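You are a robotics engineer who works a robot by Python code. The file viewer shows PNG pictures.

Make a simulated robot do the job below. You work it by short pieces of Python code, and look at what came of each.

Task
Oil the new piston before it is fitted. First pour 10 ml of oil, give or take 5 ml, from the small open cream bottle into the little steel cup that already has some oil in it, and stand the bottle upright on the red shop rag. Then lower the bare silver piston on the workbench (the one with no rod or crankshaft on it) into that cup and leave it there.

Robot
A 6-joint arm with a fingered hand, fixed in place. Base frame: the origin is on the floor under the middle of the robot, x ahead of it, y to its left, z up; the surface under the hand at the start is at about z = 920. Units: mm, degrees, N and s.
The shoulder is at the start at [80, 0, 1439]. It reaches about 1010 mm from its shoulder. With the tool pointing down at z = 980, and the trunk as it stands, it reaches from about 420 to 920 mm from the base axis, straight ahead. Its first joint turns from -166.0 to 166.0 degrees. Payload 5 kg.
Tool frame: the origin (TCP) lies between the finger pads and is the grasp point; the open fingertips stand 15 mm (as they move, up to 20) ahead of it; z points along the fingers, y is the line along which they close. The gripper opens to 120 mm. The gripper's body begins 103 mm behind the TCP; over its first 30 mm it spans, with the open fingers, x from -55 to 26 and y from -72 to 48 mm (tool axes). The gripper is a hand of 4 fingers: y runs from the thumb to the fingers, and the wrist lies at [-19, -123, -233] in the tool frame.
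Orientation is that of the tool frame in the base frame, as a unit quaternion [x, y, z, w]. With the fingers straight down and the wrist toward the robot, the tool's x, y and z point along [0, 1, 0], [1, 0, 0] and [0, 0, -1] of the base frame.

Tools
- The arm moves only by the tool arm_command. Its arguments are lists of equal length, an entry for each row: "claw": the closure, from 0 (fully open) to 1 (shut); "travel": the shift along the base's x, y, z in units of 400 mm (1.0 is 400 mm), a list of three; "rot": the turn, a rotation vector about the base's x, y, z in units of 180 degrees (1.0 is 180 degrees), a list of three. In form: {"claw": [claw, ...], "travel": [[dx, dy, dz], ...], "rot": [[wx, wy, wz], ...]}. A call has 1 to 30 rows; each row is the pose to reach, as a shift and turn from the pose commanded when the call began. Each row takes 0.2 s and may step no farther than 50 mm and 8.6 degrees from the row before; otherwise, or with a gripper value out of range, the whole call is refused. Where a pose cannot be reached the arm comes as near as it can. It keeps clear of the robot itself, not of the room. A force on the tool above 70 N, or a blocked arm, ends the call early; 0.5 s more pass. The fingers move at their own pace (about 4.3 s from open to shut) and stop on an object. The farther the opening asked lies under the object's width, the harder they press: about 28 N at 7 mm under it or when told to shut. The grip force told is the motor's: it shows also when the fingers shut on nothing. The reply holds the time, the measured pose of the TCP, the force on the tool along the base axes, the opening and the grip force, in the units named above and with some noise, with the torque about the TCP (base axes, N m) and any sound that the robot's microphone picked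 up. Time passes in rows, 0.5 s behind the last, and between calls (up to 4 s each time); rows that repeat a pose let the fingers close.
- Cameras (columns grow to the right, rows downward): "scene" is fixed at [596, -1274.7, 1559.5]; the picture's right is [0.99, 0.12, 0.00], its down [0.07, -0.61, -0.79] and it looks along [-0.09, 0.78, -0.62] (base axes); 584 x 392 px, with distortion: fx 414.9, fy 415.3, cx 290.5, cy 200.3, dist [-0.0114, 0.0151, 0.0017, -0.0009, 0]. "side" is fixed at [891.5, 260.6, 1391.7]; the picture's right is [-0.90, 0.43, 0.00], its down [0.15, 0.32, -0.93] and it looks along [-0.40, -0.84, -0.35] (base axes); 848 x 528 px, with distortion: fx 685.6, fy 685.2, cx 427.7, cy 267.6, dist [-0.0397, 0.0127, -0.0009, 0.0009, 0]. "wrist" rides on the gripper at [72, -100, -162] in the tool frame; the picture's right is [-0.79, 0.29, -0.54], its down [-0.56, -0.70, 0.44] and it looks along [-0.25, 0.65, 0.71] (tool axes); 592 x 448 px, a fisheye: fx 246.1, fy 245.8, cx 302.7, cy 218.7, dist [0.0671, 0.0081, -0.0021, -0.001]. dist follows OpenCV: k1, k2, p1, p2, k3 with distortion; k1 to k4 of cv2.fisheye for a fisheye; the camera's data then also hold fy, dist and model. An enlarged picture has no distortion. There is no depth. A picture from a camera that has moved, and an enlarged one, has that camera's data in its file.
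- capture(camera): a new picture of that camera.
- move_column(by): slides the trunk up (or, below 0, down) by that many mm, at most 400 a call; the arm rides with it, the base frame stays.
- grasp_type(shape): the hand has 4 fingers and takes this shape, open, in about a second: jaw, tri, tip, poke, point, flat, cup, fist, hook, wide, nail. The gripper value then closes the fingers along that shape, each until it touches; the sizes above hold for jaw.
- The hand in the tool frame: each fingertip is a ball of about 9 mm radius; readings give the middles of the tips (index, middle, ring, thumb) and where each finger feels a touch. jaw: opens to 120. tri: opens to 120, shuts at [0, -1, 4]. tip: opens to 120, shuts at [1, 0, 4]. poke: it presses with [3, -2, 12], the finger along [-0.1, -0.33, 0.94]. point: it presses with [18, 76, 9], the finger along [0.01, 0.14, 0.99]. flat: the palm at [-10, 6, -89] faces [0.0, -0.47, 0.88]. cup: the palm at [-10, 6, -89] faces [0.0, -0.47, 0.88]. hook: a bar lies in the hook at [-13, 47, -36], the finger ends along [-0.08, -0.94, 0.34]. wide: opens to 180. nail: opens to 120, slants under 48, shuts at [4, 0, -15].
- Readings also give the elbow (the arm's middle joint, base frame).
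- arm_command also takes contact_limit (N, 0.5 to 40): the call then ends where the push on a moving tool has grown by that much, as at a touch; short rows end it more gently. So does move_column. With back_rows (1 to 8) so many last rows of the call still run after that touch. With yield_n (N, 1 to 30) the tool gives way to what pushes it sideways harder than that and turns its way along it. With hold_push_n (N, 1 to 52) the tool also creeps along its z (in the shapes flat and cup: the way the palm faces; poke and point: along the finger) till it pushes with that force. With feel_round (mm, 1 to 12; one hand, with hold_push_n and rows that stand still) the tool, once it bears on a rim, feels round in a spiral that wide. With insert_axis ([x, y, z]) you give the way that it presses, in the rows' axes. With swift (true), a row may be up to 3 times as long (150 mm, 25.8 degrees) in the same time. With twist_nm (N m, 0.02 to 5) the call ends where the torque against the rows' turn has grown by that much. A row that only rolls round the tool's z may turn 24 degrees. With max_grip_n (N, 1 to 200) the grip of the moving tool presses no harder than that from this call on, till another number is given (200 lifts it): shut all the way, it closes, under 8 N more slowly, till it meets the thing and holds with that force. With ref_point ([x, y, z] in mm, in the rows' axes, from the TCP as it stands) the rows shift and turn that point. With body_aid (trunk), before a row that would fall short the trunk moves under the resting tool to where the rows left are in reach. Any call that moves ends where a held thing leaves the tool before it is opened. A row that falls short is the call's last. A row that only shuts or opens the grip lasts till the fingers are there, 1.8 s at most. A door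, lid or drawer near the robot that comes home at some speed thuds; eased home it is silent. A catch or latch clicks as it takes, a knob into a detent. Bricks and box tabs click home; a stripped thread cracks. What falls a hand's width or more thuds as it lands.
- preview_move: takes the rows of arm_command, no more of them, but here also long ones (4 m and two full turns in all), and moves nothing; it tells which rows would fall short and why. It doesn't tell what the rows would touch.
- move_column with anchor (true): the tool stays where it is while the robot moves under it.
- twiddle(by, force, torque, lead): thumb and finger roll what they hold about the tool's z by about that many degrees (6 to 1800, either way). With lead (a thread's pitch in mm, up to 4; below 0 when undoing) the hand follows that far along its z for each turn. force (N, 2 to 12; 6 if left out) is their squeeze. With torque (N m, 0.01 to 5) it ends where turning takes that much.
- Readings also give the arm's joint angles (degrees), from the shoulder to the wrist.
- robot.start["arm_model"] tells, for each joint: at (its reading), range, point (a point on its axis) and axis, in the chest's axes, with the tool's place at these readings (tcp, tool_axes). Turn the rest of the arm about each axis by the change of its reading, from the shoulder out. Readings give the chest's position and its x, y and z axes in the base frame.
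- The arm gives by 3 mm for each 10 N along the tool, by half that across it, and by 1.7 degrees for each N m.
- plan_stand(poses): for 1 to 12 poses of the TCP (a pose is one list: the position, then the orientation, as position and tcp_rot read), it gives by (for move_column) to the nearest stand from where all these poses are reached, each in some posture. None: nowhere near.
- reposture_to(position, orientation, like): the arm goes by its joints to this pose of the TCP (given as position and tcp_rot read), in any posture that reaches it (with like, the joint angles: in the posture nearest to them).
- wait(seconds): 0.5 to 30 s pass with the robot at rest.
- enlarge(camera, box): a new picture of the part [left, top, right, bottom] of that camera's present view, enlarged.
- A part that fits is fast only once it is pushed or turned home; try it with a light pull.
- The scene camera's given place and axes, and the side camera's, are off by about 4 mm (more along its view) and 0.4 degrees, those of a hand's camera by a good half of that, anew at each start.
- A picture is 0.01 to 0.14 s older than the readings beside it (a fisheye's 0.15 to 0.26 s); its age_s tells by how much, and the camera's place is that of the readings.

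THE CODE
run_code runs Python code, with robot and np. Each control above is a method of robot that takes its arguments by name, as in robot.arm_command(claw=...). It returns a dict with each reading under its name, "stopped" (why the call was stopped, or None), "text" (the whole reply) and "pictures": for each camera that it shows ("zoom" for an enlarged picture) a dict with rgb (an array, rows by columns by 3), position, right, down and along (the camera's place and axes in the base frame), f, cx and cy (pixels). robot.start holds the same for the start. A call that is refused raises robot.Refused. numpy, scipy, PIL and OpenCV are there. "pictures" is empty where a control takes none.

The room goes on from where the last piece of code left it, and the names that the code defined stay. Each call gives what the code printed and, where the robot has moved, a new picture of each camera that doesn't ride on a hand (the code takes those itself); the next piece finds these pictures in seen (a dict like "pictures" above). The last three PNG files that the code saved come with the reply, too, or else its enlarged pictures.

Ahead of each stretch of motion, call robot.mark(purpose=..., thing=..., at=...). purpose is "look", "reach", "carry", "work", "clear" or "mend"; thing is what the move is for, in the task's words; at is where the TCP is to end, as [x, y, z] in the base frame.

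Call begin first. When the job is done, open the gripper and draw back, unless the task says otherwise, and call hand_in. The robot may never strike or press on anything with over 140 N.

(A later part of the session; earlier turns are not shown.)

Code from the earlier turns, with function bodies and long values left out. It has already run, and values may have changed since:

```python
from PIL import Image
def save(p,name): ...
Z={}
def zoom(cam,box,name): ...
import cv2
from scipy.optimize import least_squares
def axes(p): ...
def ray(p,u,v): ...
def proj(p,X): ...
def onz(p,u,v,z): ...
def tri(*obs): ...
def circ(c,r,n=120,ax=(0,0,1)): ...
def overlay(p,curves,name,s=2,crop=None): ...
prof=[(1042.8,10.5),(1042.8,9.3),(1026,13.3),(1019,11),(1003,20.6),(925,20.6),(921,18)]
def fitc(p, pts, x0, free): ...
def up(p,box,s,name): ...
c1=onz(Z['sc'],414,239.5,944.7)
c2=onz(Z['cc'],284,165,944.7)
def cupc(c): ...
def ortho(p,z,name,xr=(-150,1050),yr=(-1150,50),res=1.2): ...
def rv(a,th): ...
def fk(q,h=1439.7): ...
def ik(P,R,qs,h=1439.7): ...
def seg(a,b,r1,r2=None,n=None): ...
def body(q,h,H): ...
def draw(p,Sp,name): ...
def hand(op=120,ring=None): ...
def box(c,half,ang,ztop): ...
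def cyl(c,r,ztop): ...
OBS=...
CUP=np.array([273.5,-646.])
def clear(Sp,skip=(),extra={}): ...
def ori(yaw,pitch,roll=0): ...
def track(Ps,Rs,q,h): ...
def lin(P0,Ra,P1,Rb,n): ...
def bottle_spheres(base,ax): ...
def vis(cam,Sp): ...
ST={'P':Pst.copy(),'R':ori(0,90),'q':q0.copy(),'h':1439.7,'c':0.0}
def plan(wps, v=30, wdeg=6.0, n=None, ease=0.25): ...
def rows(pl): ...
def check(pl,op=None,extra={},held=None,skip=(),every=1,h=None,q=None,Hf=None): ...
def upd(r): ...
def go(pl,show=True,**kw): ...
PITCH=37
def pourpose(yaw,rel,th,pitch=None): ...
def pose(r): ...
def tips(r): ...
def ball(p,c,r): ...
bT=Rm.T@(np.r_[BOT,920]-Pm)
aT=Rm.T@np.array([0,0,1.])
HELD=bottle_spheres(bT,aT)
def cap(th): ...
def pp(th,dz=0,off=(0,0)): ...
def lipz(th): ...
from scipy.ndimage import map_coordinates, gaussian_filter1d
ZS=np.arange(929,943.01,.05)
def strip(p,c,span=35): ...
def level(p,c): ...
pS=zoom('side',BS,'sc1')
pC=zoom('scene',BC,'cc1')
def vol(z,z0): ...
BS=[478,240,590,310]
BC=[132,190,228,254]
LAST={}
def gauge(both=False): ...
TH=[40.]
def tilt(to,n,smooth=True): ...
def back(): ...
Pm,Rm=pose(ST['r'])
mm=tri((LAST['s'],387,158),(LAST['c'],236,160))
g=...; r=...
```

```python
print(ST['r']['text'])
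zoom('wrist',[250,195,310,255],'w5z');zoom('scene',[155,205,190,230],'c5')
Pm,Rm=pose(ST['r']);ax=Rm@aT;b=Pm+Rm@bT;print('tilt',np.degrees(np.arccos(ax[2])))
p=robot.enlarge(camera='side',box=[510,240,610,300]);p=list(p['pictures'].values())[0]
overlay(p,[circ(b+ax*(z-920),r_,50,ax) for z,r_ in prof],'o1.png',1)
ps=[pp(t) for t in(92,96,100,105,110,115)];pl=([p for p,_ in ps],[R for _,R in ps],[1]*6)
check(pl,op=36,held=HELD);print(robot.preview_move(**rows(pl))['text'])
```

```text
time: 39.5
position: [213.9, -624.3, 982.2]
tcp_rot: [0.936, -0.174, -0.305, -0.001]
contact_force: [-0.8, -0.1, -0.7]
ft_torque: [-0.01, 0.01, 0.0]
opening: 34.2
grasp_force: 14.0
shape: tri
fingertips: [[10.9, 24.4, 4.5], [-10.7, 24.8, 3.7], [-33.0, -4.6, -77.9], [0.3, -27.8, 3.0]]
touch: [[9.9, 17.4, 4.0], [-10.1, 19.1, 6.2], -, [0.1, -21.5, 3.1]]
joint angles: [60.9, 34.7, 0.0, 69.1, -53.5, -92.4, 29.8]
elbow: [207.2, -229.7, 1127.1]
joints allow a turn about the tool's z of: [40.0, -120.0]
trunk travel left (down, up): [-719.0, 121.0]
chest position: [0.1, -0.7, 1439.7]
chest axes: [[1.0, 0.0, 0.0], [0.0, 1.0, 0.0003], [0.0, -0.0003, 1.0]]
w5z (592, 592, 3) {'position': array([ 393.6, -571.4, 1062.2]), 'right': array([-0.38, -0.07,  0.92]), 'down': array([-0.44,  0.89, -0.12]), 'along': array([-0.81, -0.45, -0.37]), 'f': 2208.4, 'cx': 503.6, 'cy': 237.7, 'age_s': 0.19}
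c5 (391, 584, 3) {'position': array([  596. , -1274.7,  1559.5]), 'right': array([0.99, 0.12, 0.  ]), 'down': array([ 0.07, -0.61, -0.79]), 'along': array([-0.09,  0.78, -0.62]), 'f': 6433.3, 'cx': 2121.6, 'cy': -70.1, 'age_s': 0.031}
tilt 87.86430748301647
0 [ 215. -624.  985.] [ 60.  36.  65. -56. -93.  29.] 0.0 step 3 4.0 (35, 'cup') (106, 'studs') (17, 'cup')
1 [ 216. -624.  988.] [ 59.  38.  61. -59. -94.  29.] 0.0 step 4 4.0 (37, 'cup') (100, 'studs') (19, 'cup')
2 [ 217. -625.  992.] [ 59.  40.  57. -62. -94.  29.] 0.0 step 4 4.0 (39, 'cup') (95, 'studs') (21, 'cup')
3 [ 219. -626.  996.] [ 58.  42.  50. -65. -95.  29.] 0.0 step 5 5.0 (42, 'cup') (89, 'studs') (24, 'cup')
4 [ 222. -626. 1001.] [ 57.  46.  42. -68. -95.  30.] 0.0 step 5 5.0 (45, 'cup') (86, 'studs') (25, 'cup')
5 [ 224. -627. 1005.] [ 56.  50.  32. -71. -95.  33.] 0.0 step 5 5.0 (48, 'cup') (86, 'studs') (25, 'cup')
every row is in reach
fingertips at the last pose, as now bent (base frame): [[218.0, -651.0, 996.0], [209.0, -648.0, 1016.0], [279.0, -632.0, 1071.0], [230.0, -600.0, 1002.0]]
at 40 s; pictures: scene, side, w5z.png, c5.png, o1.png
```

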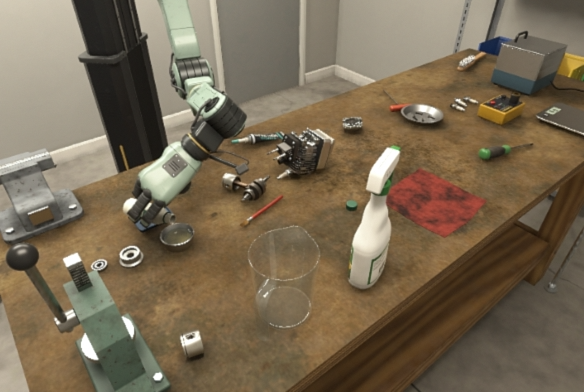

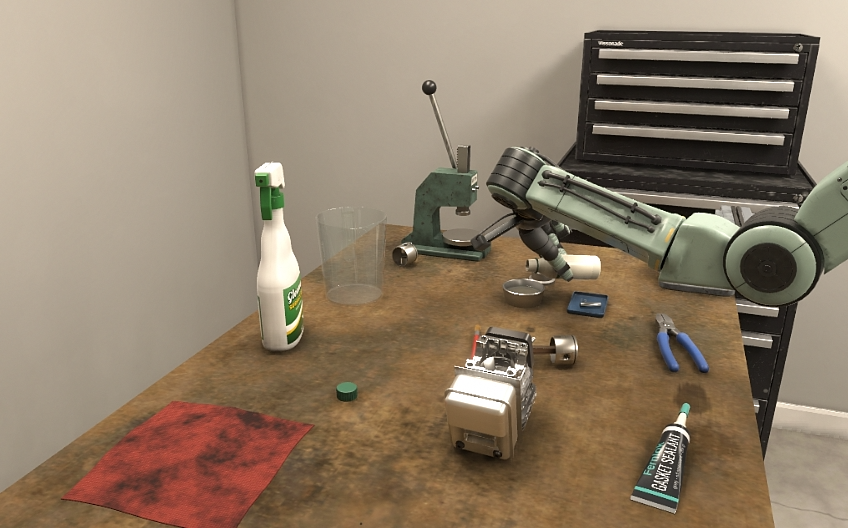

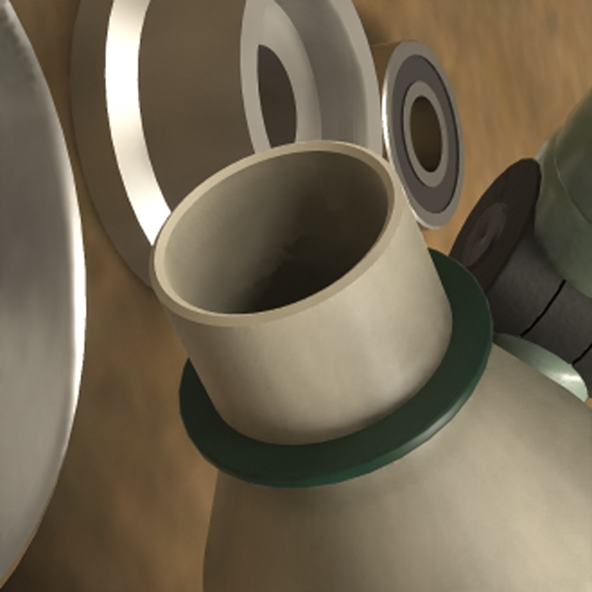

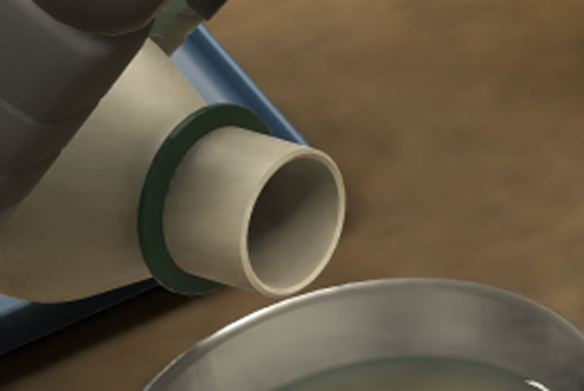

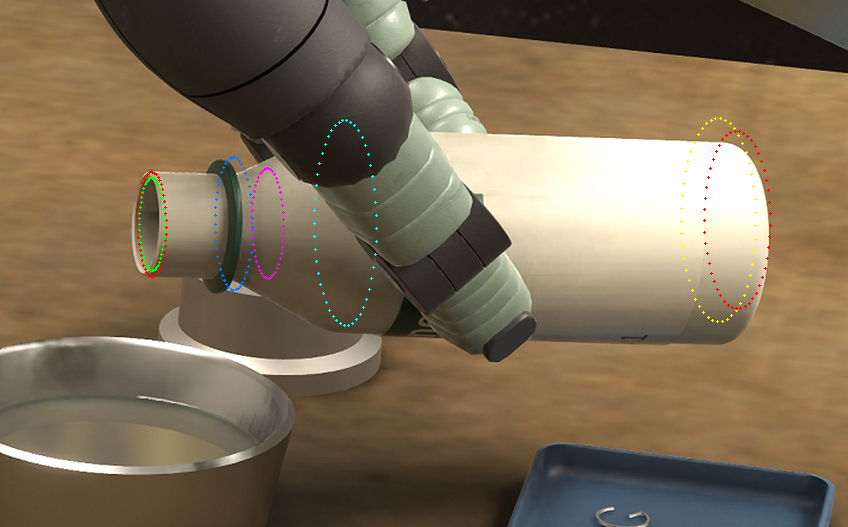

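```python
g=gauge(True)
while TH[0]<100 and np.median(g)<.8:
    r=tilt(TH[0]+1,2,False);g=gauge(True);print(r['time'],TH,g)
if np.median(g)>=.8:
    for i in range(10):
        if np.median(g)>8.8: back();break
        r=robot.wait(seconds=.5);g0=g;g=gauge(True);print(r['time'],TH,g)
        if np.median(g)-np.median(g0)<.25 and np.median(g)<8.8:break
save(LAST['s'],'o1.png');save(LAST['c'],'o2.png')
```

```text
40.8 [89] [0.32 0.16 0.31 0.48]
42.0 [90] [0.16 0.16 0.63 0.79]
43.1 [91] [1.42 1.27 3.01 3.67]
44.1 [91] [4.45 4.48 5.24 5.77]
45.1 [91] [5.57 5.77 6.2  6.74]
46.1 [91] [6.54 6.9  6.85 7.72]
47.1 [91] [7.35 7.55 7.82 8.54]
48.1 [91] [8.   8.04 8.3  9.19]
49.1 [91] [8.65 8.86 9.28 9.85]
tipped back 51.1
at 51 s; pictures: scene, side, o1.png, o2.png
```

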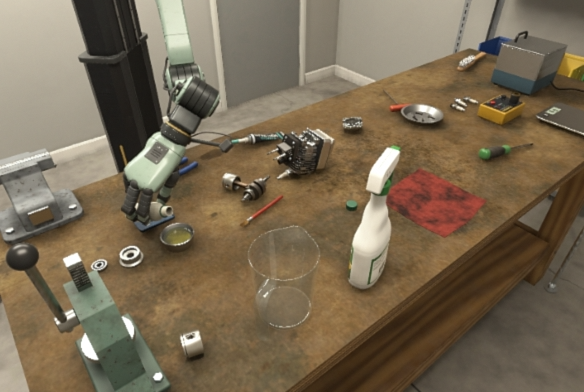

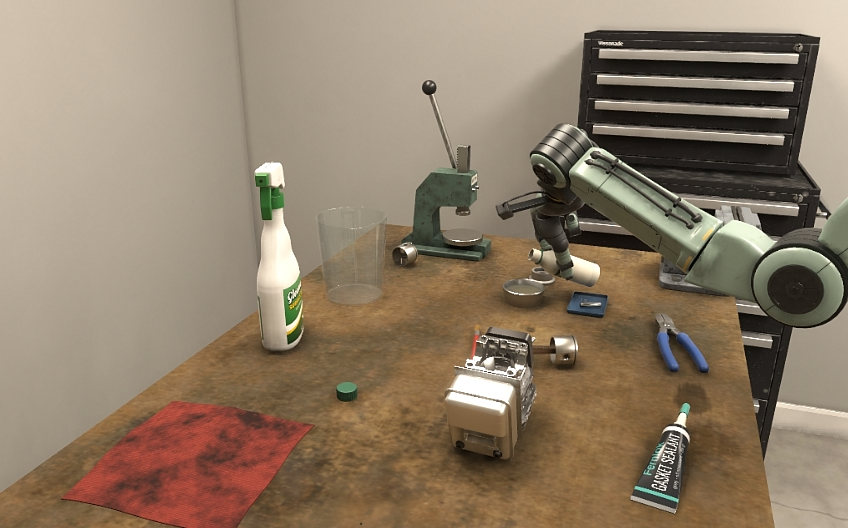

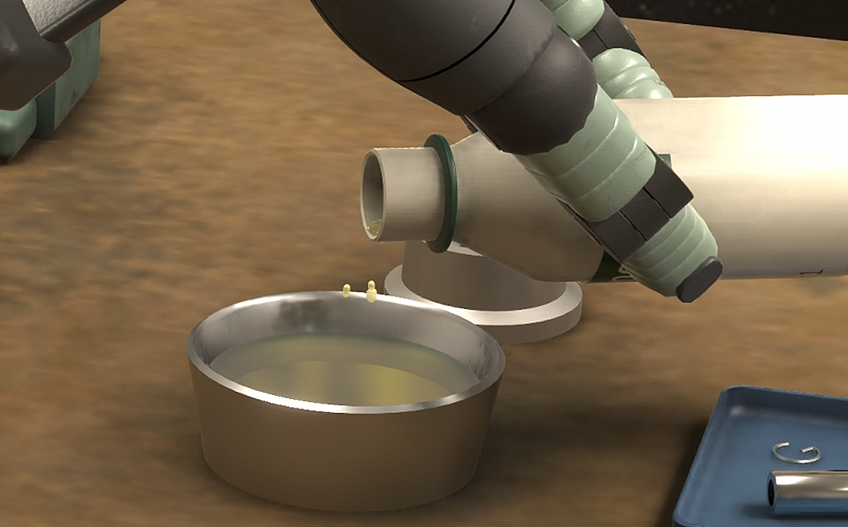

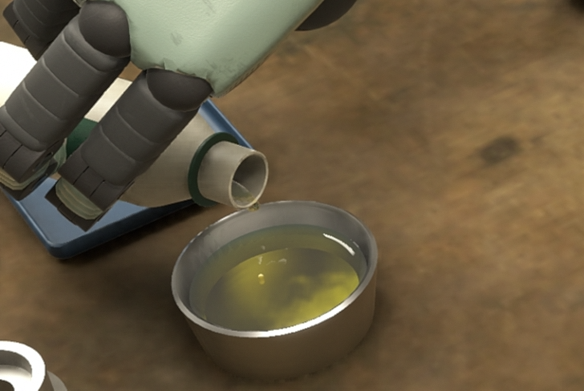

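```python
print(gauge(True));print(gauge(True))
pS2=zoom('side',[480,255,568,310],'sc2');pC2=zoom('scene',[146,200,210,255],'cc2')
print(level(pS2,c1),level(pC2,c2))
Image.fromarray(cv2.resize(np.hstack([strip(pS,c1)[::-1],strip(pS2,c1)[::-1],strip(pC,c2)[::-1],strip(pC2,c2)[::-1]]).astype('uint8'),None,fx=3,fy=1.5)).save('o2.png')
Pm,Rm=pose(ST['r']);ax=Rm@aT;b=Pm+Rm@bT;print('tilt',np.degrees(np.arccos(ax[2])))
p=robot.enlarge(camera='side',box=[510,235,610,295]);p=list(p['pictures'].values())[0];Z['s6']=p
# sag about the pinch axis
piv=np.array([4,0,4.]);Sg=rv([0,1,0],2.2);aT2=Sg@aT;bT2=Sg@(bT-piv)+piv
print(np.degrees(np.arccos((Rm@aT2)[2])))
overlay(p,[circ(Pm+Rm@(bT2+aT2*(z-920)),r_,50,Rm@aT2) for z,r_ in prof],'o1.png',1)
zoom('wrist',[225,170,365,330],'w6z')
```

```text
[ 9.13  9.35  9.28 10.01]
[ 9.13  9.35  9.44 10.01]
sc2 (527, 848, 3) {'position': array([ 891.5,  260.6, 1391.7]), 'right': array([-0.9 ,  0.43,  0.  ]), 'down': array([ 0.15,  0.32, -0.93]), 'along': array([-0.4 , -0.84, -0.35]), 'f': 6548.9, 'cx': -497.0, 'cy': 120.6, 'age_s': 0.033}
cc2 (391, 584, 3) {'position': array([  596. , -1274.7,  1559.5]), 'right': array([0.99, 0.12, 0.  ]), 'down': array([ 0.07, -0.61, -0.79]), 'along': array([-0.09,  0.78, -0.62]), 'f': 2950.6, 'cx': 1091.9, 'cy': 2.9, 'age_s': 0.021}
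(936.3, 936.85) (936.2, 937.05)
tilt 70.92249142011748
68.73468367058392
w6z (592, 592, 3) {'position': array([ 364.5, -561.5, 1106.7]), 'right': array([-0.62,  0.01,  0.79]), 'down': array([-0.39,  0.87, -0.31]), 'along': array([-0.68, -0.5 , -0.53]), 'f': 847.6, 'cx': 325.8, 'cy': 174.1, 'age_s': 0.214}
at 51 s; pictures: o2.png, o1.png, w6z.png
```

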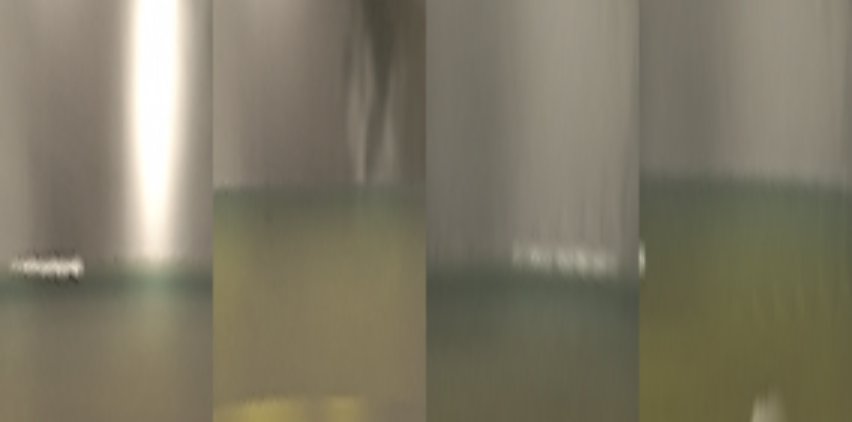

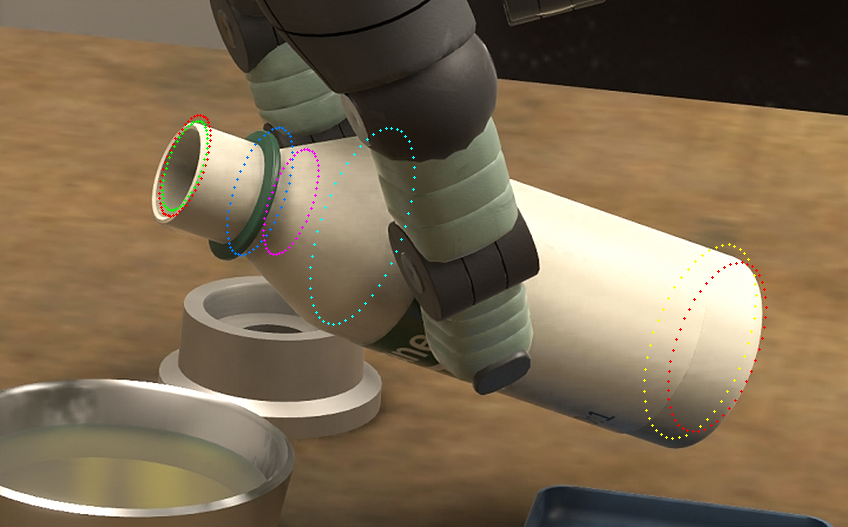

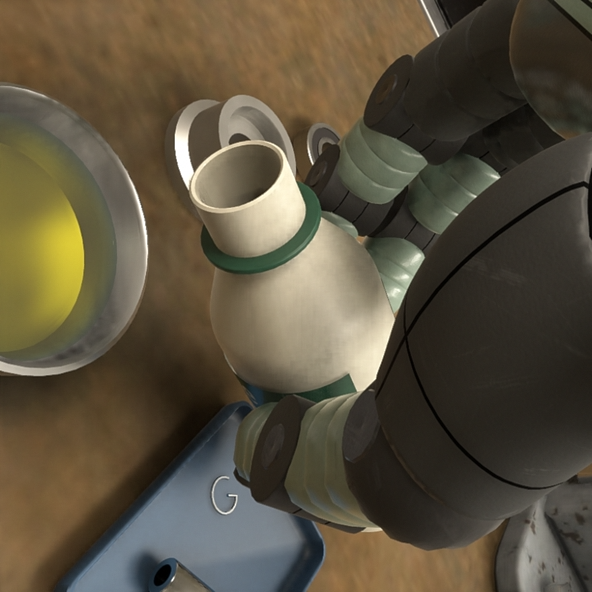

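```python
def handT(op=120):
    k=op/120;S=[seg((-19,-123,-233),(-19,-81,-177),52,38),seg((-19,-81,-177),(-19,-62,-155),38,33)]
    for x in(-35,-15,5):S.append(seg((x*.8-4,-50,-150),(x,20,-105),21,20))
    for x,xk in((11,12),(-11,-15)):
        y=9+60*k
        S+= [seg((xk,25,-100),(xk,36+28*k,-50),15,15),seg((xk,36+28*k,-50),(x,20+50*k,-18),13),seg((x,20+50*k,-18),(x,y,4),13,9.5)]
    S+=[seg((-42,25,-100),(-44,32,-50),15),seg((-44,32,-50),(-37,0,-48),14),seg((-37,0,-48),(-33,-8,-66),13,9.5)]
    S+=[seg((0,-38,-130),(0,-45-8*k,-60),22,17),seg((0,-45-8*k,-60),(0,-30-35*k,-22),14),seg((0,-30-35*k,-22),(0,-10-60*k,3),13,10)]
    S+=[seg((72,-104,-168),(72,-104,-169),24),seg((20,-80,-177),(72,-104,-175),12)]
    return np.vstack(S)
RAG=np.array([826,-438.]);Rr=ori(24,PITCH+1.7)
Pr=np.r_[RAG,922]-Rr@bT2;print(Pr)
P45,R45=pp(45,dz=4)
plR=plan([(P45+[10,3,0],R45,1),((365,-592,1062),ori(-8,PITCH+6),1),((540,-515,1072),ori(15,PITCH+1.7),1),((720,-458,1062),ori(23,PITCH+1.7),1),(Pr+[-8,-1,40],Rr,1),(Pr+[0,0,14],Rr,1)],v=38,wdeg=6.2)
print(len(plR[0]));check(plR,op=36,held=HELD,Hf=handT)
print(robot.preview_move(**rows(tuple(x[-30:] for x in plR)))['text'])
p=zoom('side',[50,380,330,528],'rag');overlay(p,[circ([*RAG,922],20.5)],'o1.png',1)
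```

```text
[ 823.41 -437.1   986.49]
33
0 [ 213. -623.  985.] [ 65.  29.  84. -41. -90.  32.] 0.0 step 0 0.4 (34, 'cup') (120, 'table') (11, 'tray')
1 [ 213. -623.  986.] [ 66.  28.  85. -40. -90.  32.] 0.0 step 1 1.2 (35, 'cup') (119, 'table') (11, 'tray')
2 [ 213. -623.  988.] [ 66.  28.  87. -38. -90.  32.] 0.0 step 2 1.9 (37, 'cup') (118, 'table') (12, 'tray')
3 [ 214. -623.  991.] [ 67.  27.  89. -36. -89.  33.] 0.0 step 3 2.7 (39, 'cup') (116, 'table') (12, 'tray')
4 [ 216. -623.  994.] [ 68.  26.  91. -34. -88.  34.] 0.0 step 4 3.4 (42, 'cup') (114, 'table') (13, 'tray')
5 [ 218. -623.  998.] [ 69.  25.  94. -31. -88.  35.] 0.0 step 5 4.2 (45, 'cup') (113, 'table') (14, 'tray')
6 [ 222. -623. 1004.] [ 70.  24.  97. -27. -87.  36.] 0.0 step 6 4.8 (49, 'cup') (112, 'table') (16, 'tray')
7 [ 228. -623. 1010.] [ 71.  23.  99. -23. -86.  38.] 0.0 step 8 5.4 (53, 'cup') (112, 'table') (19, 'tray')
8 [ 235. -622. 1017.] [ 73.  22. 102. -17. -85.  40.] 0.0 step 10 6.0 (60, 'cup') (112, 'table') (22, 'tray')
9 [ 247. -620. 1025.] [ 74.  21. 104. -10. -84.  41.] 0.0 step 15 6.8 (64, 'cup') (112, 'table') (24, 'cup')
10 [ 264. -617. 1033.] [ 76.  20. 105.  -3. -82.  42.] 0.0 step 19 7.2 (70, 'cup') (112, 'table') (23, 'cup')
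11 [ 285. -612. 1042.] [ 77.  19. 106.   3. -79.  43.] 0.0 step 23 7.2 (77, 'cup') (113, 'table') (28, 'cup')
12 [ 308. -607. 1050.] [ 77.  18. 107.  10. -75.  43.] 0.0 step 25 6.7 (84, 'cup') (112, 'table') (36, 'cup')
13 [ 333. -601. 1056.] [ 77.  17. 106.  15. -72.  42.] 0.0 step 26 5.8 (92, 'cup') (110, 'table') (49, 'cup')
14 [ 358. -594. 1061.] [ 75.  16. 106.  18. -69.  42.] 0.0 step 27 4.5 (103, 'cup') (107, 'table') (67, 'cup')
15 [ 385. -585. 1064.] [ 73.  16. 105.  21. -67.  41.] 0.0 step 29 3.7 (101, 'crank') (105, 'table') (73, 'table')
16 [ 417. -571. 1067.] [ 71.  17. 104.  24. -66.  38.] 0.0 step 35 4.9 (97, 'crank') (104, 'table') (69, 'crank')
17 [ 453. -554. 1069.] [ 69.  18. 102.  27. -66.  36.] 0.0 step 40 5.6 (98, 'crank') (104, 'table') (65, 'crank')
18 [ 490. -536. 1071.] [ 66.  20.  99.  30. -67.  34.] 0.0 step 41 5.3 (90, 'studs') (104, 'table') (72, 'crank')
19 [ 527. -520. 1072.] [ 63.  21.  97.  31. -66.  33.] 0.0 step 40 4.1 (88, 'engine') (104, 'table') (81, 'table')
20 [ 562. -507. 1072.] [ 59.  23.  94.  30. -65.  33.] 0.0 step 38 2.4 (82, 'engine') (106, 'table') (81, 'table')
21 [ 598. -494. 1071.] [ 56.  25.  91.  30. -63.  33.] 0.0 step 38 2.1 (85, 'spray') (110, 'table') (74, 'cap')
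22 [ 634. -482. 1069.] [ 53.  27.  87.  29. -61.  34.] 0.0 step 38 1.8 (71, 'spray') (104, 'studs') (63, 'cap')
23 [ 670. -471. 1067.] [ 50.  29.  83.  28. -58.  34.] 0.0 step 38 1.4 (65, 'spray') (89, 'engine') (61, 'cap')
24 [ 706. -462. 1063.] [ 47.  32.  78.  27. -55.  35.] 0.0 step 37 1.0 (65, 'spray') (75, 'engine') (69, 'cap')
25 [ 739. -453. 1059.] [ 44.  35.  72.  26. -52.  36.] 0.0 step 35 0.5 (72, 'spray') (66, 'engine') (68, 'table')
26 [ 772. -446. 1051.] [ 42.  38.  65.  25. -48.  36.] 0.0 step 34 0.4 (74, 'spray') (63, 'engine') (60, 'table')
27 [ 796. -441. 1041.] [ 40.  41.  59.  25. -43.  35.] 0.0 step 27 0.2 (79, 'spray') (61, 'engine') (51, 'table')
28 [ 811. -439. 1031.] [ 39.  43.  53.  26. -40.  34.] 0.0 step 18 0.1 (83, 'spray') (59, 'engine') (41, 'table')
29 [ 818. -438. 1022.] [ 38.  44.  49.  27. -37.  33.] 0.0 step 12 0.0 (81, 'engine') (56, 'engine') (31, 'table')
30 [ 821. -437. 1011.] [ 38.  45.  46.  28. -35.  31.] 0.0 step 12 0.0 (70, 'table') (52, 'engine') (20, 'table')
31 [ 823. -437. 1003.] [ 38.  45.  44.  29. -33.  30.] 0.0 step 8 0.0 (62, 'table') (49, 'engine') (12, 'table')
32 [ 823. -437. 1000.] [ 38.  45.  43.  30. -33.  30.] 0.0 step 3 0.0 (60, 'table') (48, 'engine') (10, 'table')
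every row is in reach
fingertips at the last pose, as now bent (base frame): [[843.0, -455.0, 1007.0], [830.0, -461.0, 991.0], [747.0, -466.0, 1025.0], [815.0, -410.0, 999.0]]
rag (527, 848, 3) {'position': array([ 891.5,  260.6, 1391.7]), 'right': array([-0.9 ,  0.43,  0.  ]), 'down': array([ 0.15,  0.32, -0.93]), 'along': array([-0.4 , -0.84, -0.35]), 'f': 2028.4, 'cx': 1137.8, 'cy': -285.4, 'age_s': 0.033}
at 51 s; pictures: scene, side, rag.png, o1.png
```

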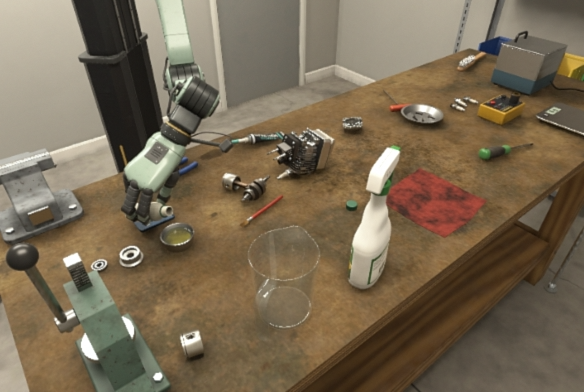

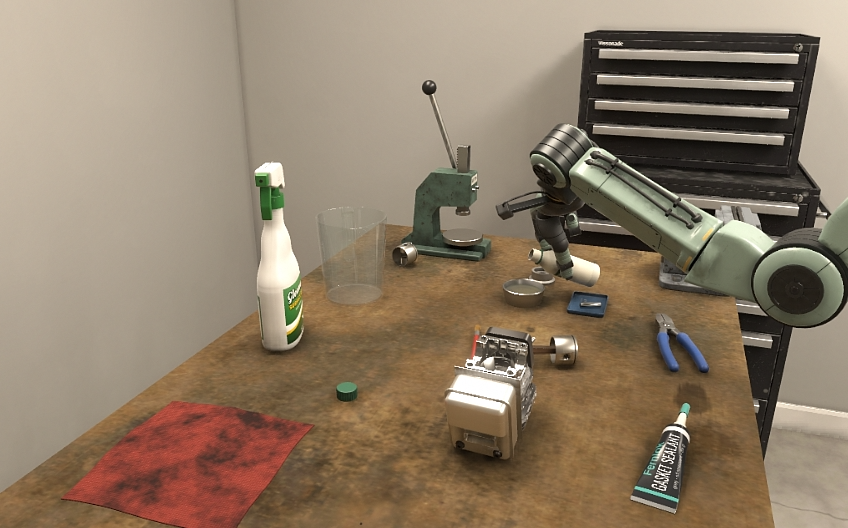

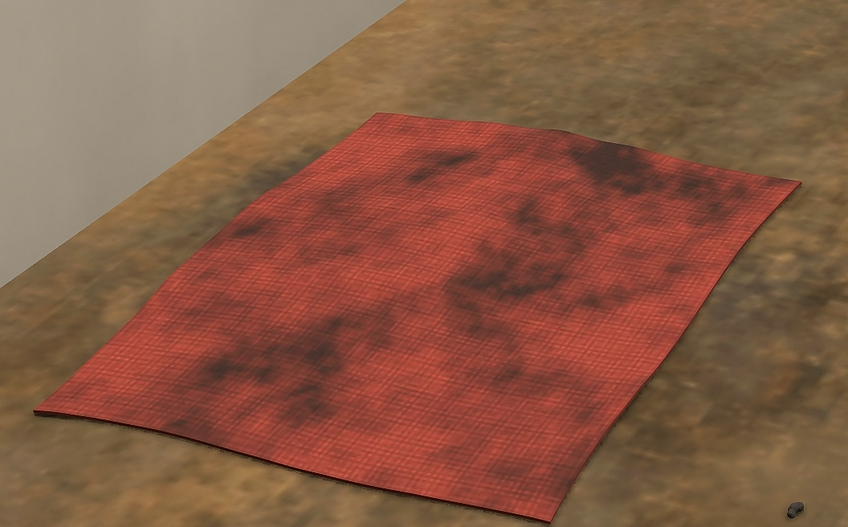

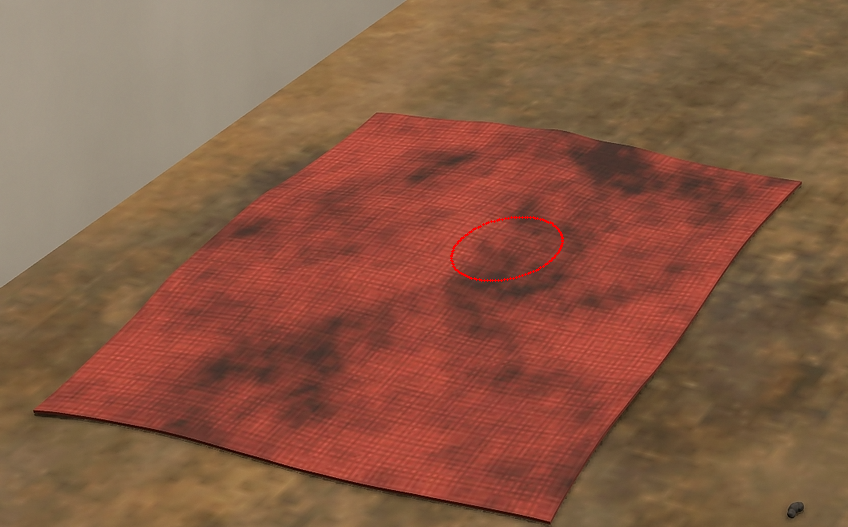

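```python
plR=plan([(P45+[10,3,0],R45,1),((365,-592,1062),ori(-8,PITCH+6),1),((540,-515,1072),ori(15,PITCH+1.7),1),((720,-458,1062),ori(23,PITCH+1.7),1),(Pr+[-8,-1,40],Rr,1),(Pr+[0,0,14],Rr,1)],v=38,wdeg=6.2,n=30,ease=.18)
robot.mark(purpose='carry',thing='bottle to the red shop rag',at=Pr.tolist())
r=go(plR)
Pm,Rm=pose(r)
cur=[circ(Pm+Rm@(bT2+aT2*(z-920)),r_,50,Rm@aT2) for z,r_ in prof];print(Rm@aT2,Pm+Rm@bT2)
p=zoom('side',[130,320,270,460],'s7');overlay(p,cur,'o1.png',2,[230,0,620,527])
p=zoom('scene',[395,135,470,215],'c7');overlay(p,cur,'o2.png',3,[130,0,450,391])
```

```text
time: 57.4
position: [822.2, -437.3, 1000.5]
tcp_rot: [0.883, 0.187, 0.421, -0.09]
contact_force: [0.3, 0.0, 0.5]
ft_torque: [0.0, 0.02, 0.02]
opening: 32.7
grasp_force: 13.5
shape: tri
fingertips: [[10.9, 24.4, 4.5], [-10.7, 24.8, 3.7], [-33.0, -4.6, -77.9], [0.4, -27.2, 3.7]]
touch: [[10.4, 17.9, 2.6], [-10.6, 18.8, 6.4], -, [0.6, -21.4, 3.0]]
joint angles: [38.0, 45.3, 0.0, 43.0, 29.1, -33.2, 29.8]
elbow: [329.2, -195.4, 1179.7]
joints allow a turn about the tool's z of: [50.0, 0.0]
trunk travel left (down, up): [-719.0, 121.0]
chest position: [0.3, -0.6, 1439.7]
chest axes: [[1.0, 0.0, -0.0002], [0.0, 1.0, 0.0002], [0.0002, -0.0002, 1.0]]
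cmd [ 823.41 -437.1  1000.49]
[-0.01 -0.    1.  ] [ 824.44 -438.25  936.  ]
s7 (527, 848, 3) {'position': array([ 891.5,  260.6, 1391.7]), 'right': array([-0.9 ,  0.43,  0.  ]), 'down': array([ 0.15,  0.32, -0.93]), 'along': array([-0.4 , -0.84, -0.35]), 'f': 2540.1, 'cx': 1275.0, 'cy': -195.2, 'age_s': 0.033}
c7 (391, 584, 3) {'position': array([  596. , -1274.7,  1559.5]), 'right': array([0.99, 0.12, 0.  ]), 'down': array([ 0.07, -0.61, -0.79]), 'along': array([-0.09,  0.78, -0.62]), 'f': 2024.9, 'cx': -403.0, 'cy': 319.9, 'age_s': 0.022}
at 57 s; pictures: scene, side, o1.png, c7.png, o2.png
```

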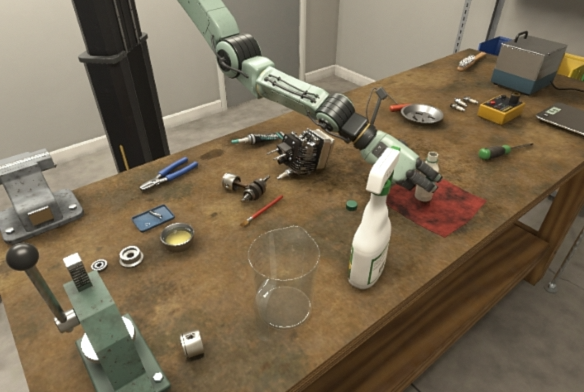

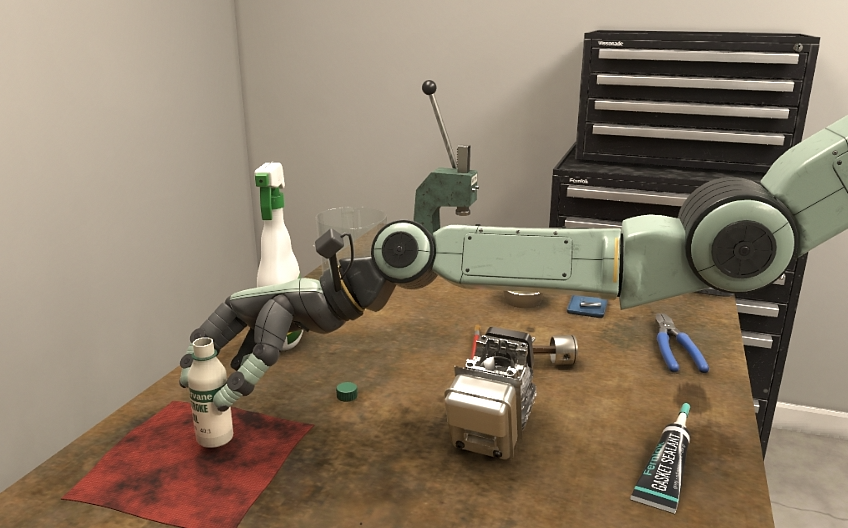

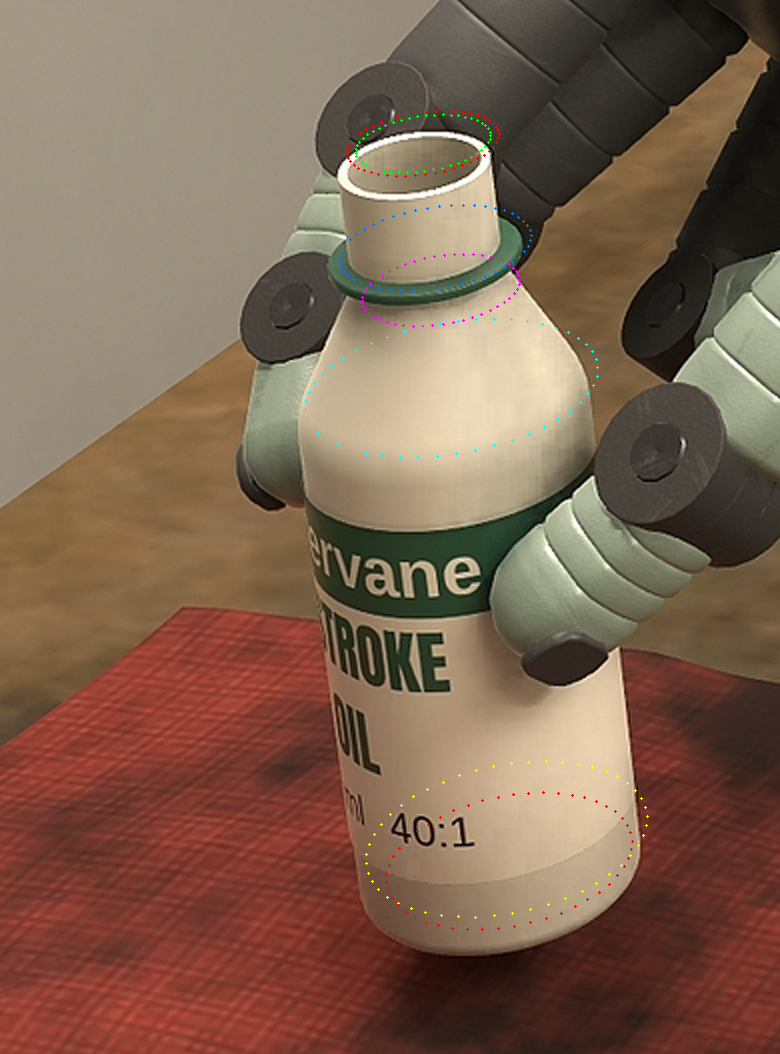

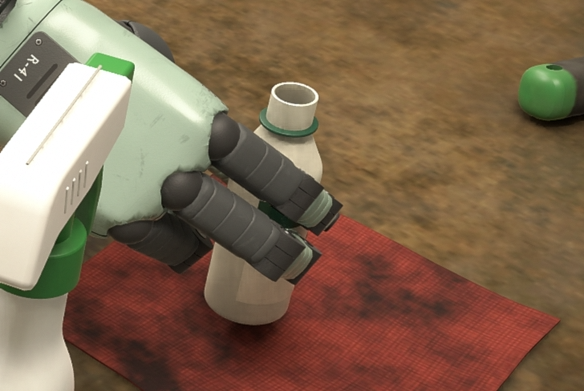

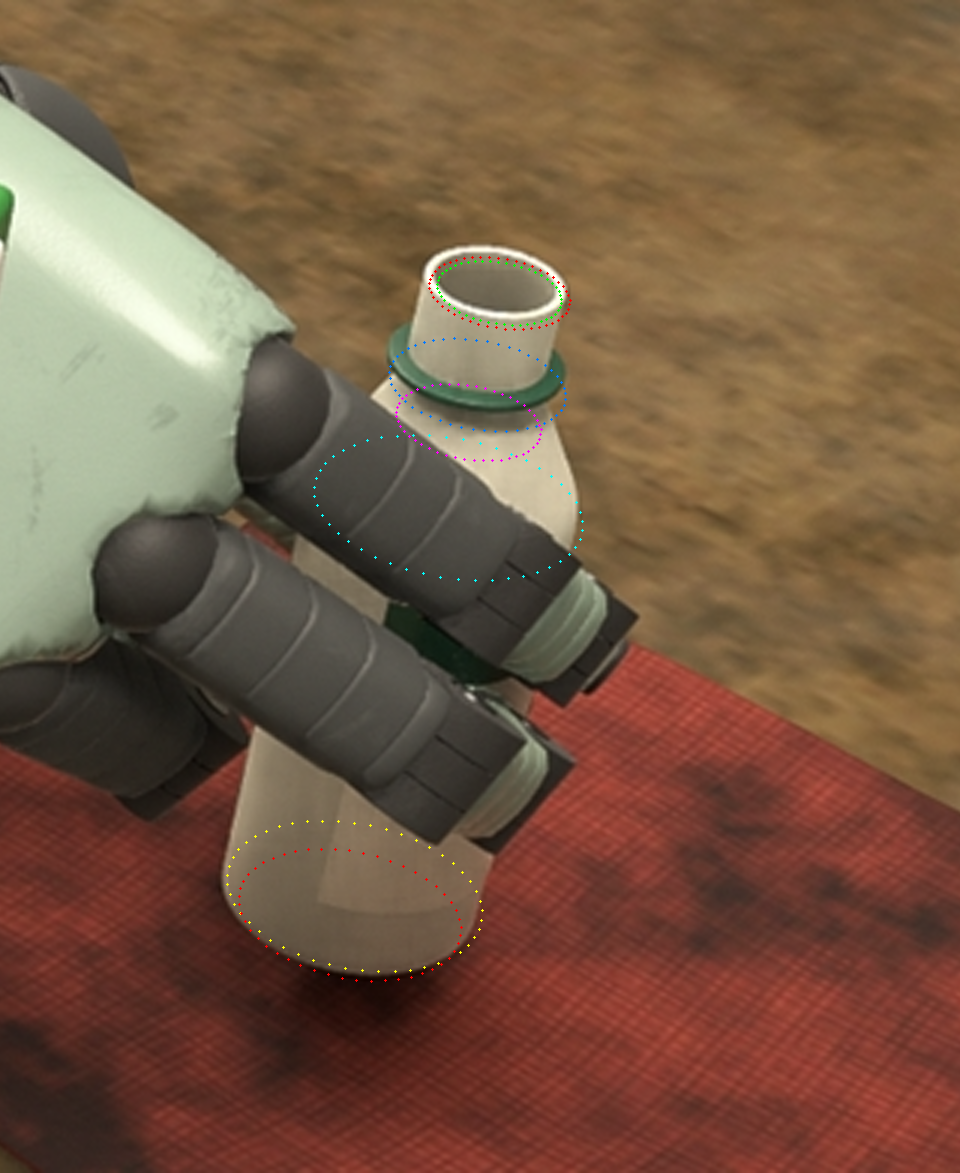

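```python
dz=np.array([3,6,8.5,10.5,12,13.5,15,16.5,18,19.5])
Pc0=ST['P'].copy()
r=go(([Pc0-[0,0,d] for d in dz],[Rr]*len(dz),[1]*len(dz)),contact_limit=2.5)
p=zoom('side',[130,330,270,470],'s8')
```

```text
STOPPED stopped in row 10: the force on the tool changed by as much as was asked; the commanded pose now lies on the row's line, as far along as the tool got
time: 60.0
position: [822.5, -438.2, 985.2]
tcp_rot: [0.883, 0.187, 0.421, -0.09]
contact_force: [0.2, 0.4, -0.6]
ft_torque: [-0.03, 0.02, 0.01]
opening: 32.7
grasp_force: 14.1
shape: tri
fingertips: [[10.9, 24.4, 4.5], [-10.7, 24.8, 3.7], [-33.0, -4.6, -77.9], [1.3, -28.4, 3.9]]
touch: [[9.9, 17.4, 2.8], [-10.1, 19.0, 5.7], -, [-0.1, -21.6, 3.8]]
joint angles: [38.0, 46.2, 0.0, 38.9, 31.6, -30.3, 26.8]
elbow: [331.4, -198.3, 1184.6]
joints allow a turn about the tool's z of: [50.0, 0.0]
trunk travel left (down, up): [-719.0, 121.0]
chest position: [-0.1, -0.4, 1439.7]
chest axes: [[1.0, 0.0, 0.0001], [0.0, 1.0, 0.0], [-0.0001, 0.0, 1.0]]
stopped in row 10: the force on the tool changed by as much as was asked; the commanded pose now lies on the row's line, as far along as the tool got
cmd [ 822.5 -438.2  985.2]
s8 (527, 848, 3) {'position': array([ 891.5,  260.6, 1391.7]), 'right': array([-0.9 ,  0.43,  0.  ]), 'down': array([ 0.15,  0.32, -0.93]), 'along': array([-0.4 , -0.84, -0.35]), 'f': 2537.2, 'cx': 1274.1, 'cy': -232.1, 'age_s': 0.04}
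at 60 s; pictures: scene, side, s8.png
```

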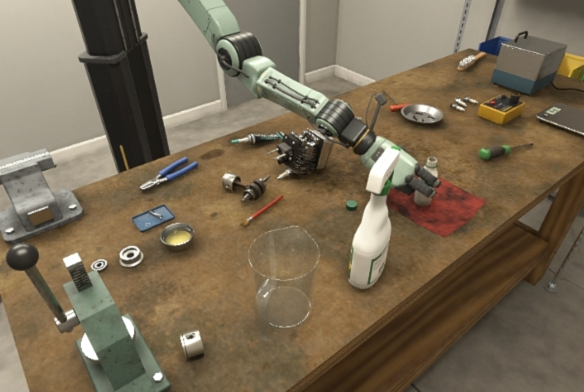

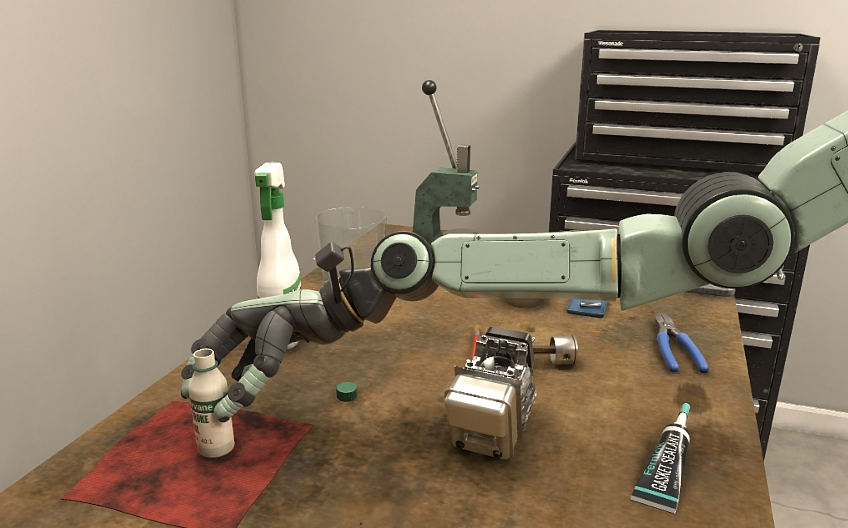

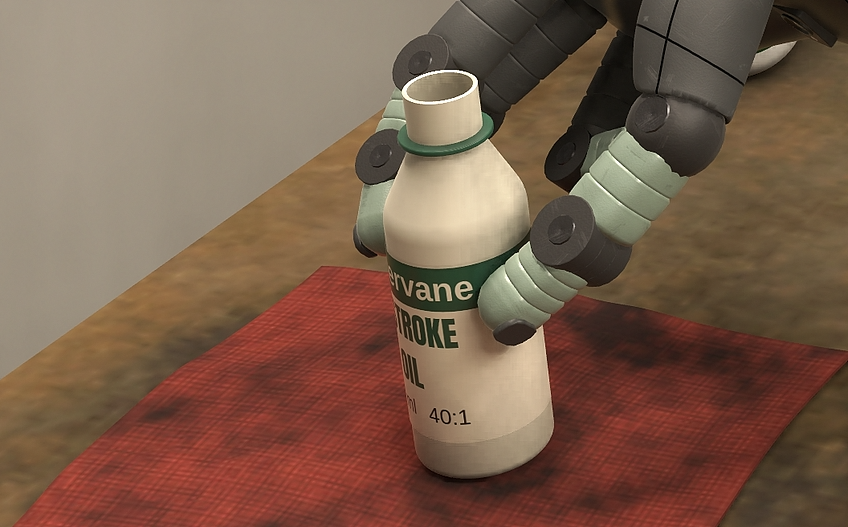

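```python
def pcur(x,n=400):
    c=x[:3];a=np.radians(x[3]);u=np.array([np.cos(a),np.sin(a),0]);return circ(c+u*x[5]/2,x[4],n,u),circ(c-u*x[5]/2,x[4],n,u)
sk_s=[(284,255),(349,175),(456,300),(392,387),(305,196),(318,345),(425,212)];cr_s=[(556,250),(540,195),(505,152),(545,302)]
sk_c=[(341,58),(395,268),(373,163)];cr_c=[(181,108),(231,324),(192,220)]
def res(x):
    sk,cr=pcur(x,1500);o=[]
    for p,cv,pts in((Z['sp'],sk,sk_s),(Z['sp'],cr,cr_s),(Z['cp'],sk+[x[6],0,0],sk_c),(Z['cp'],cr+[x[6],0,0],cr_c)):
        uv=proj(p,cv);o+=[np.min(np.linalg.norm(uv-q,axis=1)) for q in pts]
    return o
s=least_squares(res,[385,-898,940,35,20,33,-1],diff_step=1e-4,x_scale=1);print(s.x,s.fun.round(1));PX=s.x
overlay(Z['sp'],pcur(PX,80),'o1.png',2,[250,100,600,420]);overlay(Z['cp'],[c+[PX[6],0,0] for c in pcur(PX,80)],'o2.png',2,[150,30,450,350])
zoom('scene',[100,300,240,392],'cp2')
```

```text
[ 385.66 -897.38  939.82   28.53   20.08   31.13   -1.52] [0.3 0.4 0.4 2.  0.5 1.7 3.3 1.1 1.8 1.5 1.7 0.5 0.6 3.4 3.4 2.  8.4]
cp2 (391, 584, 3) {'position': array([  596. , -1274.7,  1559.5]), 'right': array([0.99, 0.12, 0.  ]), 'down': array([ 0.07, -0.61, -0.79]), 'along': array([-0.09,  0.78, -0.62]), 'f': 1730.0, 'cx': 794.1, 'cy': -410.7, 'age_s': 0.028}
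at 60 s; pictures: o1.png, o2.png, cp2.png
```

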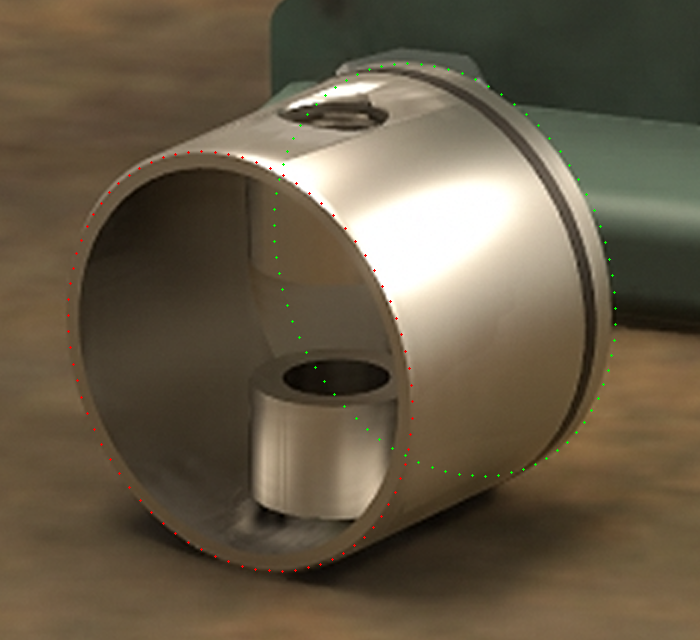

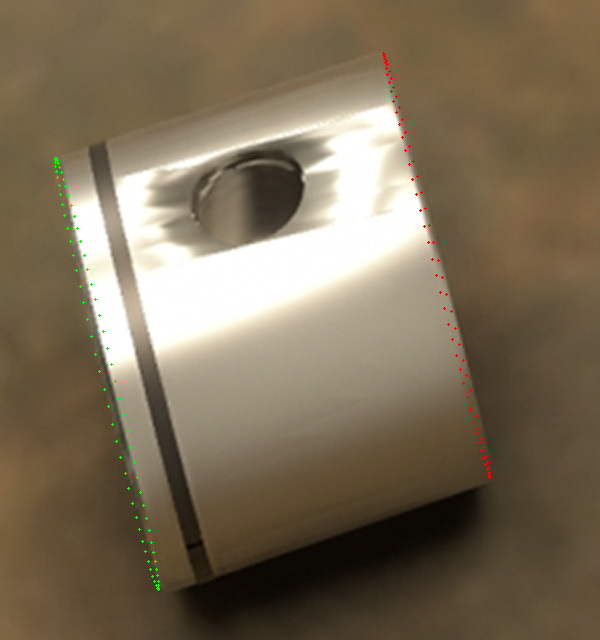

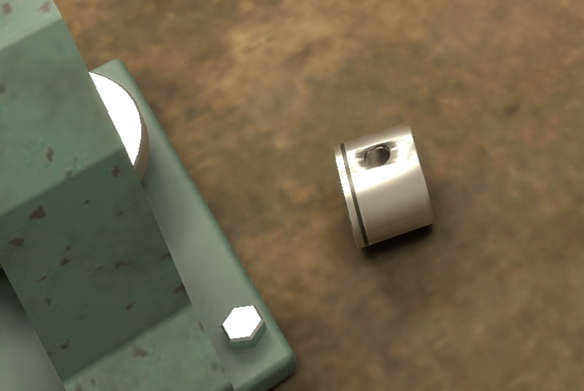

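```python
PIS=np.array([385.,-897.7,940.]);YA=28.5-90
OBS['pressbase']=box((275,-943),(92,48),-44.3,936);OBS['bolt']=cyl((350,-962),10,944);OBS['pressfoot']=box((277,-943),(98,24),-44.3,950)
OBS['bottle']=cyl((825,-439),21,1045)
qmid=track(*lin(ST['P'],ST['R'],np.array([400,-700,1100.]),ori(-40,38),8),ST['q'],1439.7)[0][-1];print(qmid)
for pitch in(28,32,36,40,45):
  for roll in(0,):
    R=ori(YA,pitch,roll);P=PIS-19.5*R[:,2]
    for h in(1380,1340,1300,1260,1220,1180):
        Q,E=track(*lin(np.array([400,-700,1100.]),ori(-40,38),P,R,3),qmid,h)
        if E[-1]<1:
            A,B=body(Q[-1],h,handT(55));print(pitch,roll,h,Q[-1].round(),clear(A),clear(A,('table',)),clear(B))
for h in(1340,1300,1260):
  for yaw in(-75,-60,-45,-30):
    R=ori(yaw,90);P=np.r_[CUP,961.5]
    Q,E=track(*lin(np.array([400,-700,1100.]),ori(-40,38),P,R,5),qmid,h);A,B=body(Q[-1],h,handT(50));print('cup',h,yaw,Q[-1].round(),E[-1].round(1),clear(A,('cup',)),clear(B))
```

```text
[ 62.56  27.84  91.04 -20.9  -61.73  85.84]
28 0 1300 [ 65.  61.  20. -66. -38. 149.] (-1, 'table') (21, 'pressbase') (58, 'crank')
28 0 1260 [ 65.  57.  35. -55. -44. 134.] (-1, 'table') (21, 'pressbase') (23, 'oldpis')
28 0 1220 [ 65.  57.  42. -49. -48. 126.] (-1, 'table') (21, 'pressbase') (-3, 'oldpis')
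28 0 1180 [ 65.  58.  47. -46. -52. 121.] (-1, 'table') (21, 'pressbase') (-21, 'oldpis')
32 0 1300 [ 65.  65.  13. -65. -39. 147.] (5, 'table') (21, 'plate') (79, 'crank')
32 0 1260 [ 65.  59.  33. -52. -46. 129.] (5, 'table') (21, 'plate') (37, 'oldpis')
32 0 1220 [ 65.  59.  40. -47. -51. 122.] (5, 'table') (21, 'plate') (10, 'oldpis')
32 0 1180 [ 65.  60.  44. -44. -55. 117.] (5, 'table') (21, 'plate') (-10, 'oldpis')
36 0 1260 [ 64.  63.  28. -50. -48. 126.] (10, 'table') (21, 'plate') (55, 'oldpis')
36 0 1220 [ 64.  62.  36. -45. -53. 119.] (10, 'table') (21, 'plate') (26, 'oldpis')
36 0 1180 [ 64.  63.  41. -43. -57. 114.] (10, 'table') (21, 'plate') (6, 'oldpis')
40 0 1260 [ 64.  68.  20. -50. -48. 126.] (12, 'table') (22, 'plate') (77, 'beaker')
40 0 1220 [ 64.  66.  31. -44. -54. 117.] (12, 'table') (22, 'plate') (48, 'oldpis')
40 0 1180 [ 64.  67.  36. -42. -59. 113.] (12, 'table') (22, 'plate') (26, 'oldpis')
45 0 1220 [ 64.  76.  12. -47. -52. 121.] (14, 'table') (23, 'pressbase') (69, 'beaker')
45 0 1180 [ 64.  73.  24. -42. -59. 112.] (14, 'table') (23, 'pressbase') (61, 'oldpis')
cup 1340 -75 [  63.   50.   60.  -40. -114.   87.] 0.0 (28, 'table') (98, 'oldpis')
cup 1340 -60 [  63.   45.   71.  -39. -109.   71.] 0.0 (28, 'table') (83, 'oldpis')
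cup 1340 -45 [  64.   41.   80.  -36. -104.   57.] 0.0 (28, 'table') (71, 'table')
cup 1340 -30 [ 66.  37.  87. -30. -99.  43.] 0.0 (28, 'table') (53, 'table')
cup 1300 -75 [  63.   52.   62.  -42. -115.   83.] 11.4 (23, 'table') (76, 'oldpis')
cup 1300 -60 [  63.   47.   74.  -41. -113.   68.] 0.0 (28, 'table') (64, 'oldpis')
cup 1300 -45 [  64.   43.   82.  -37. -108.   54.] 0.0 (28, 'table') (45, 'table')
cup 1300 -30 [  66.   40.   89.  -30. -103.   41.] 0.0 (28, 'table') (28, 'table')
cup 1260 -75 [  62.   54.   64.  -45. -115.   80.] 26.8 (17, 'table') (52, 'oldpis')
cup 1260 -60 [  63.   50.   75.  -42. -115.   65.] 4.1 (27, 'table') (42, 'table')
cup 1260 -45 [  64.   46.   84.  -38. -111.   51.] 0.0 (28, 'table') (22, 'table')
cup 1260 -30 [  66.   43.   90.  -31. -107.   38.] 0.0 (28, 'table') (5, 'table')
at 60 s; pictures: none, as the robot has not moved
```

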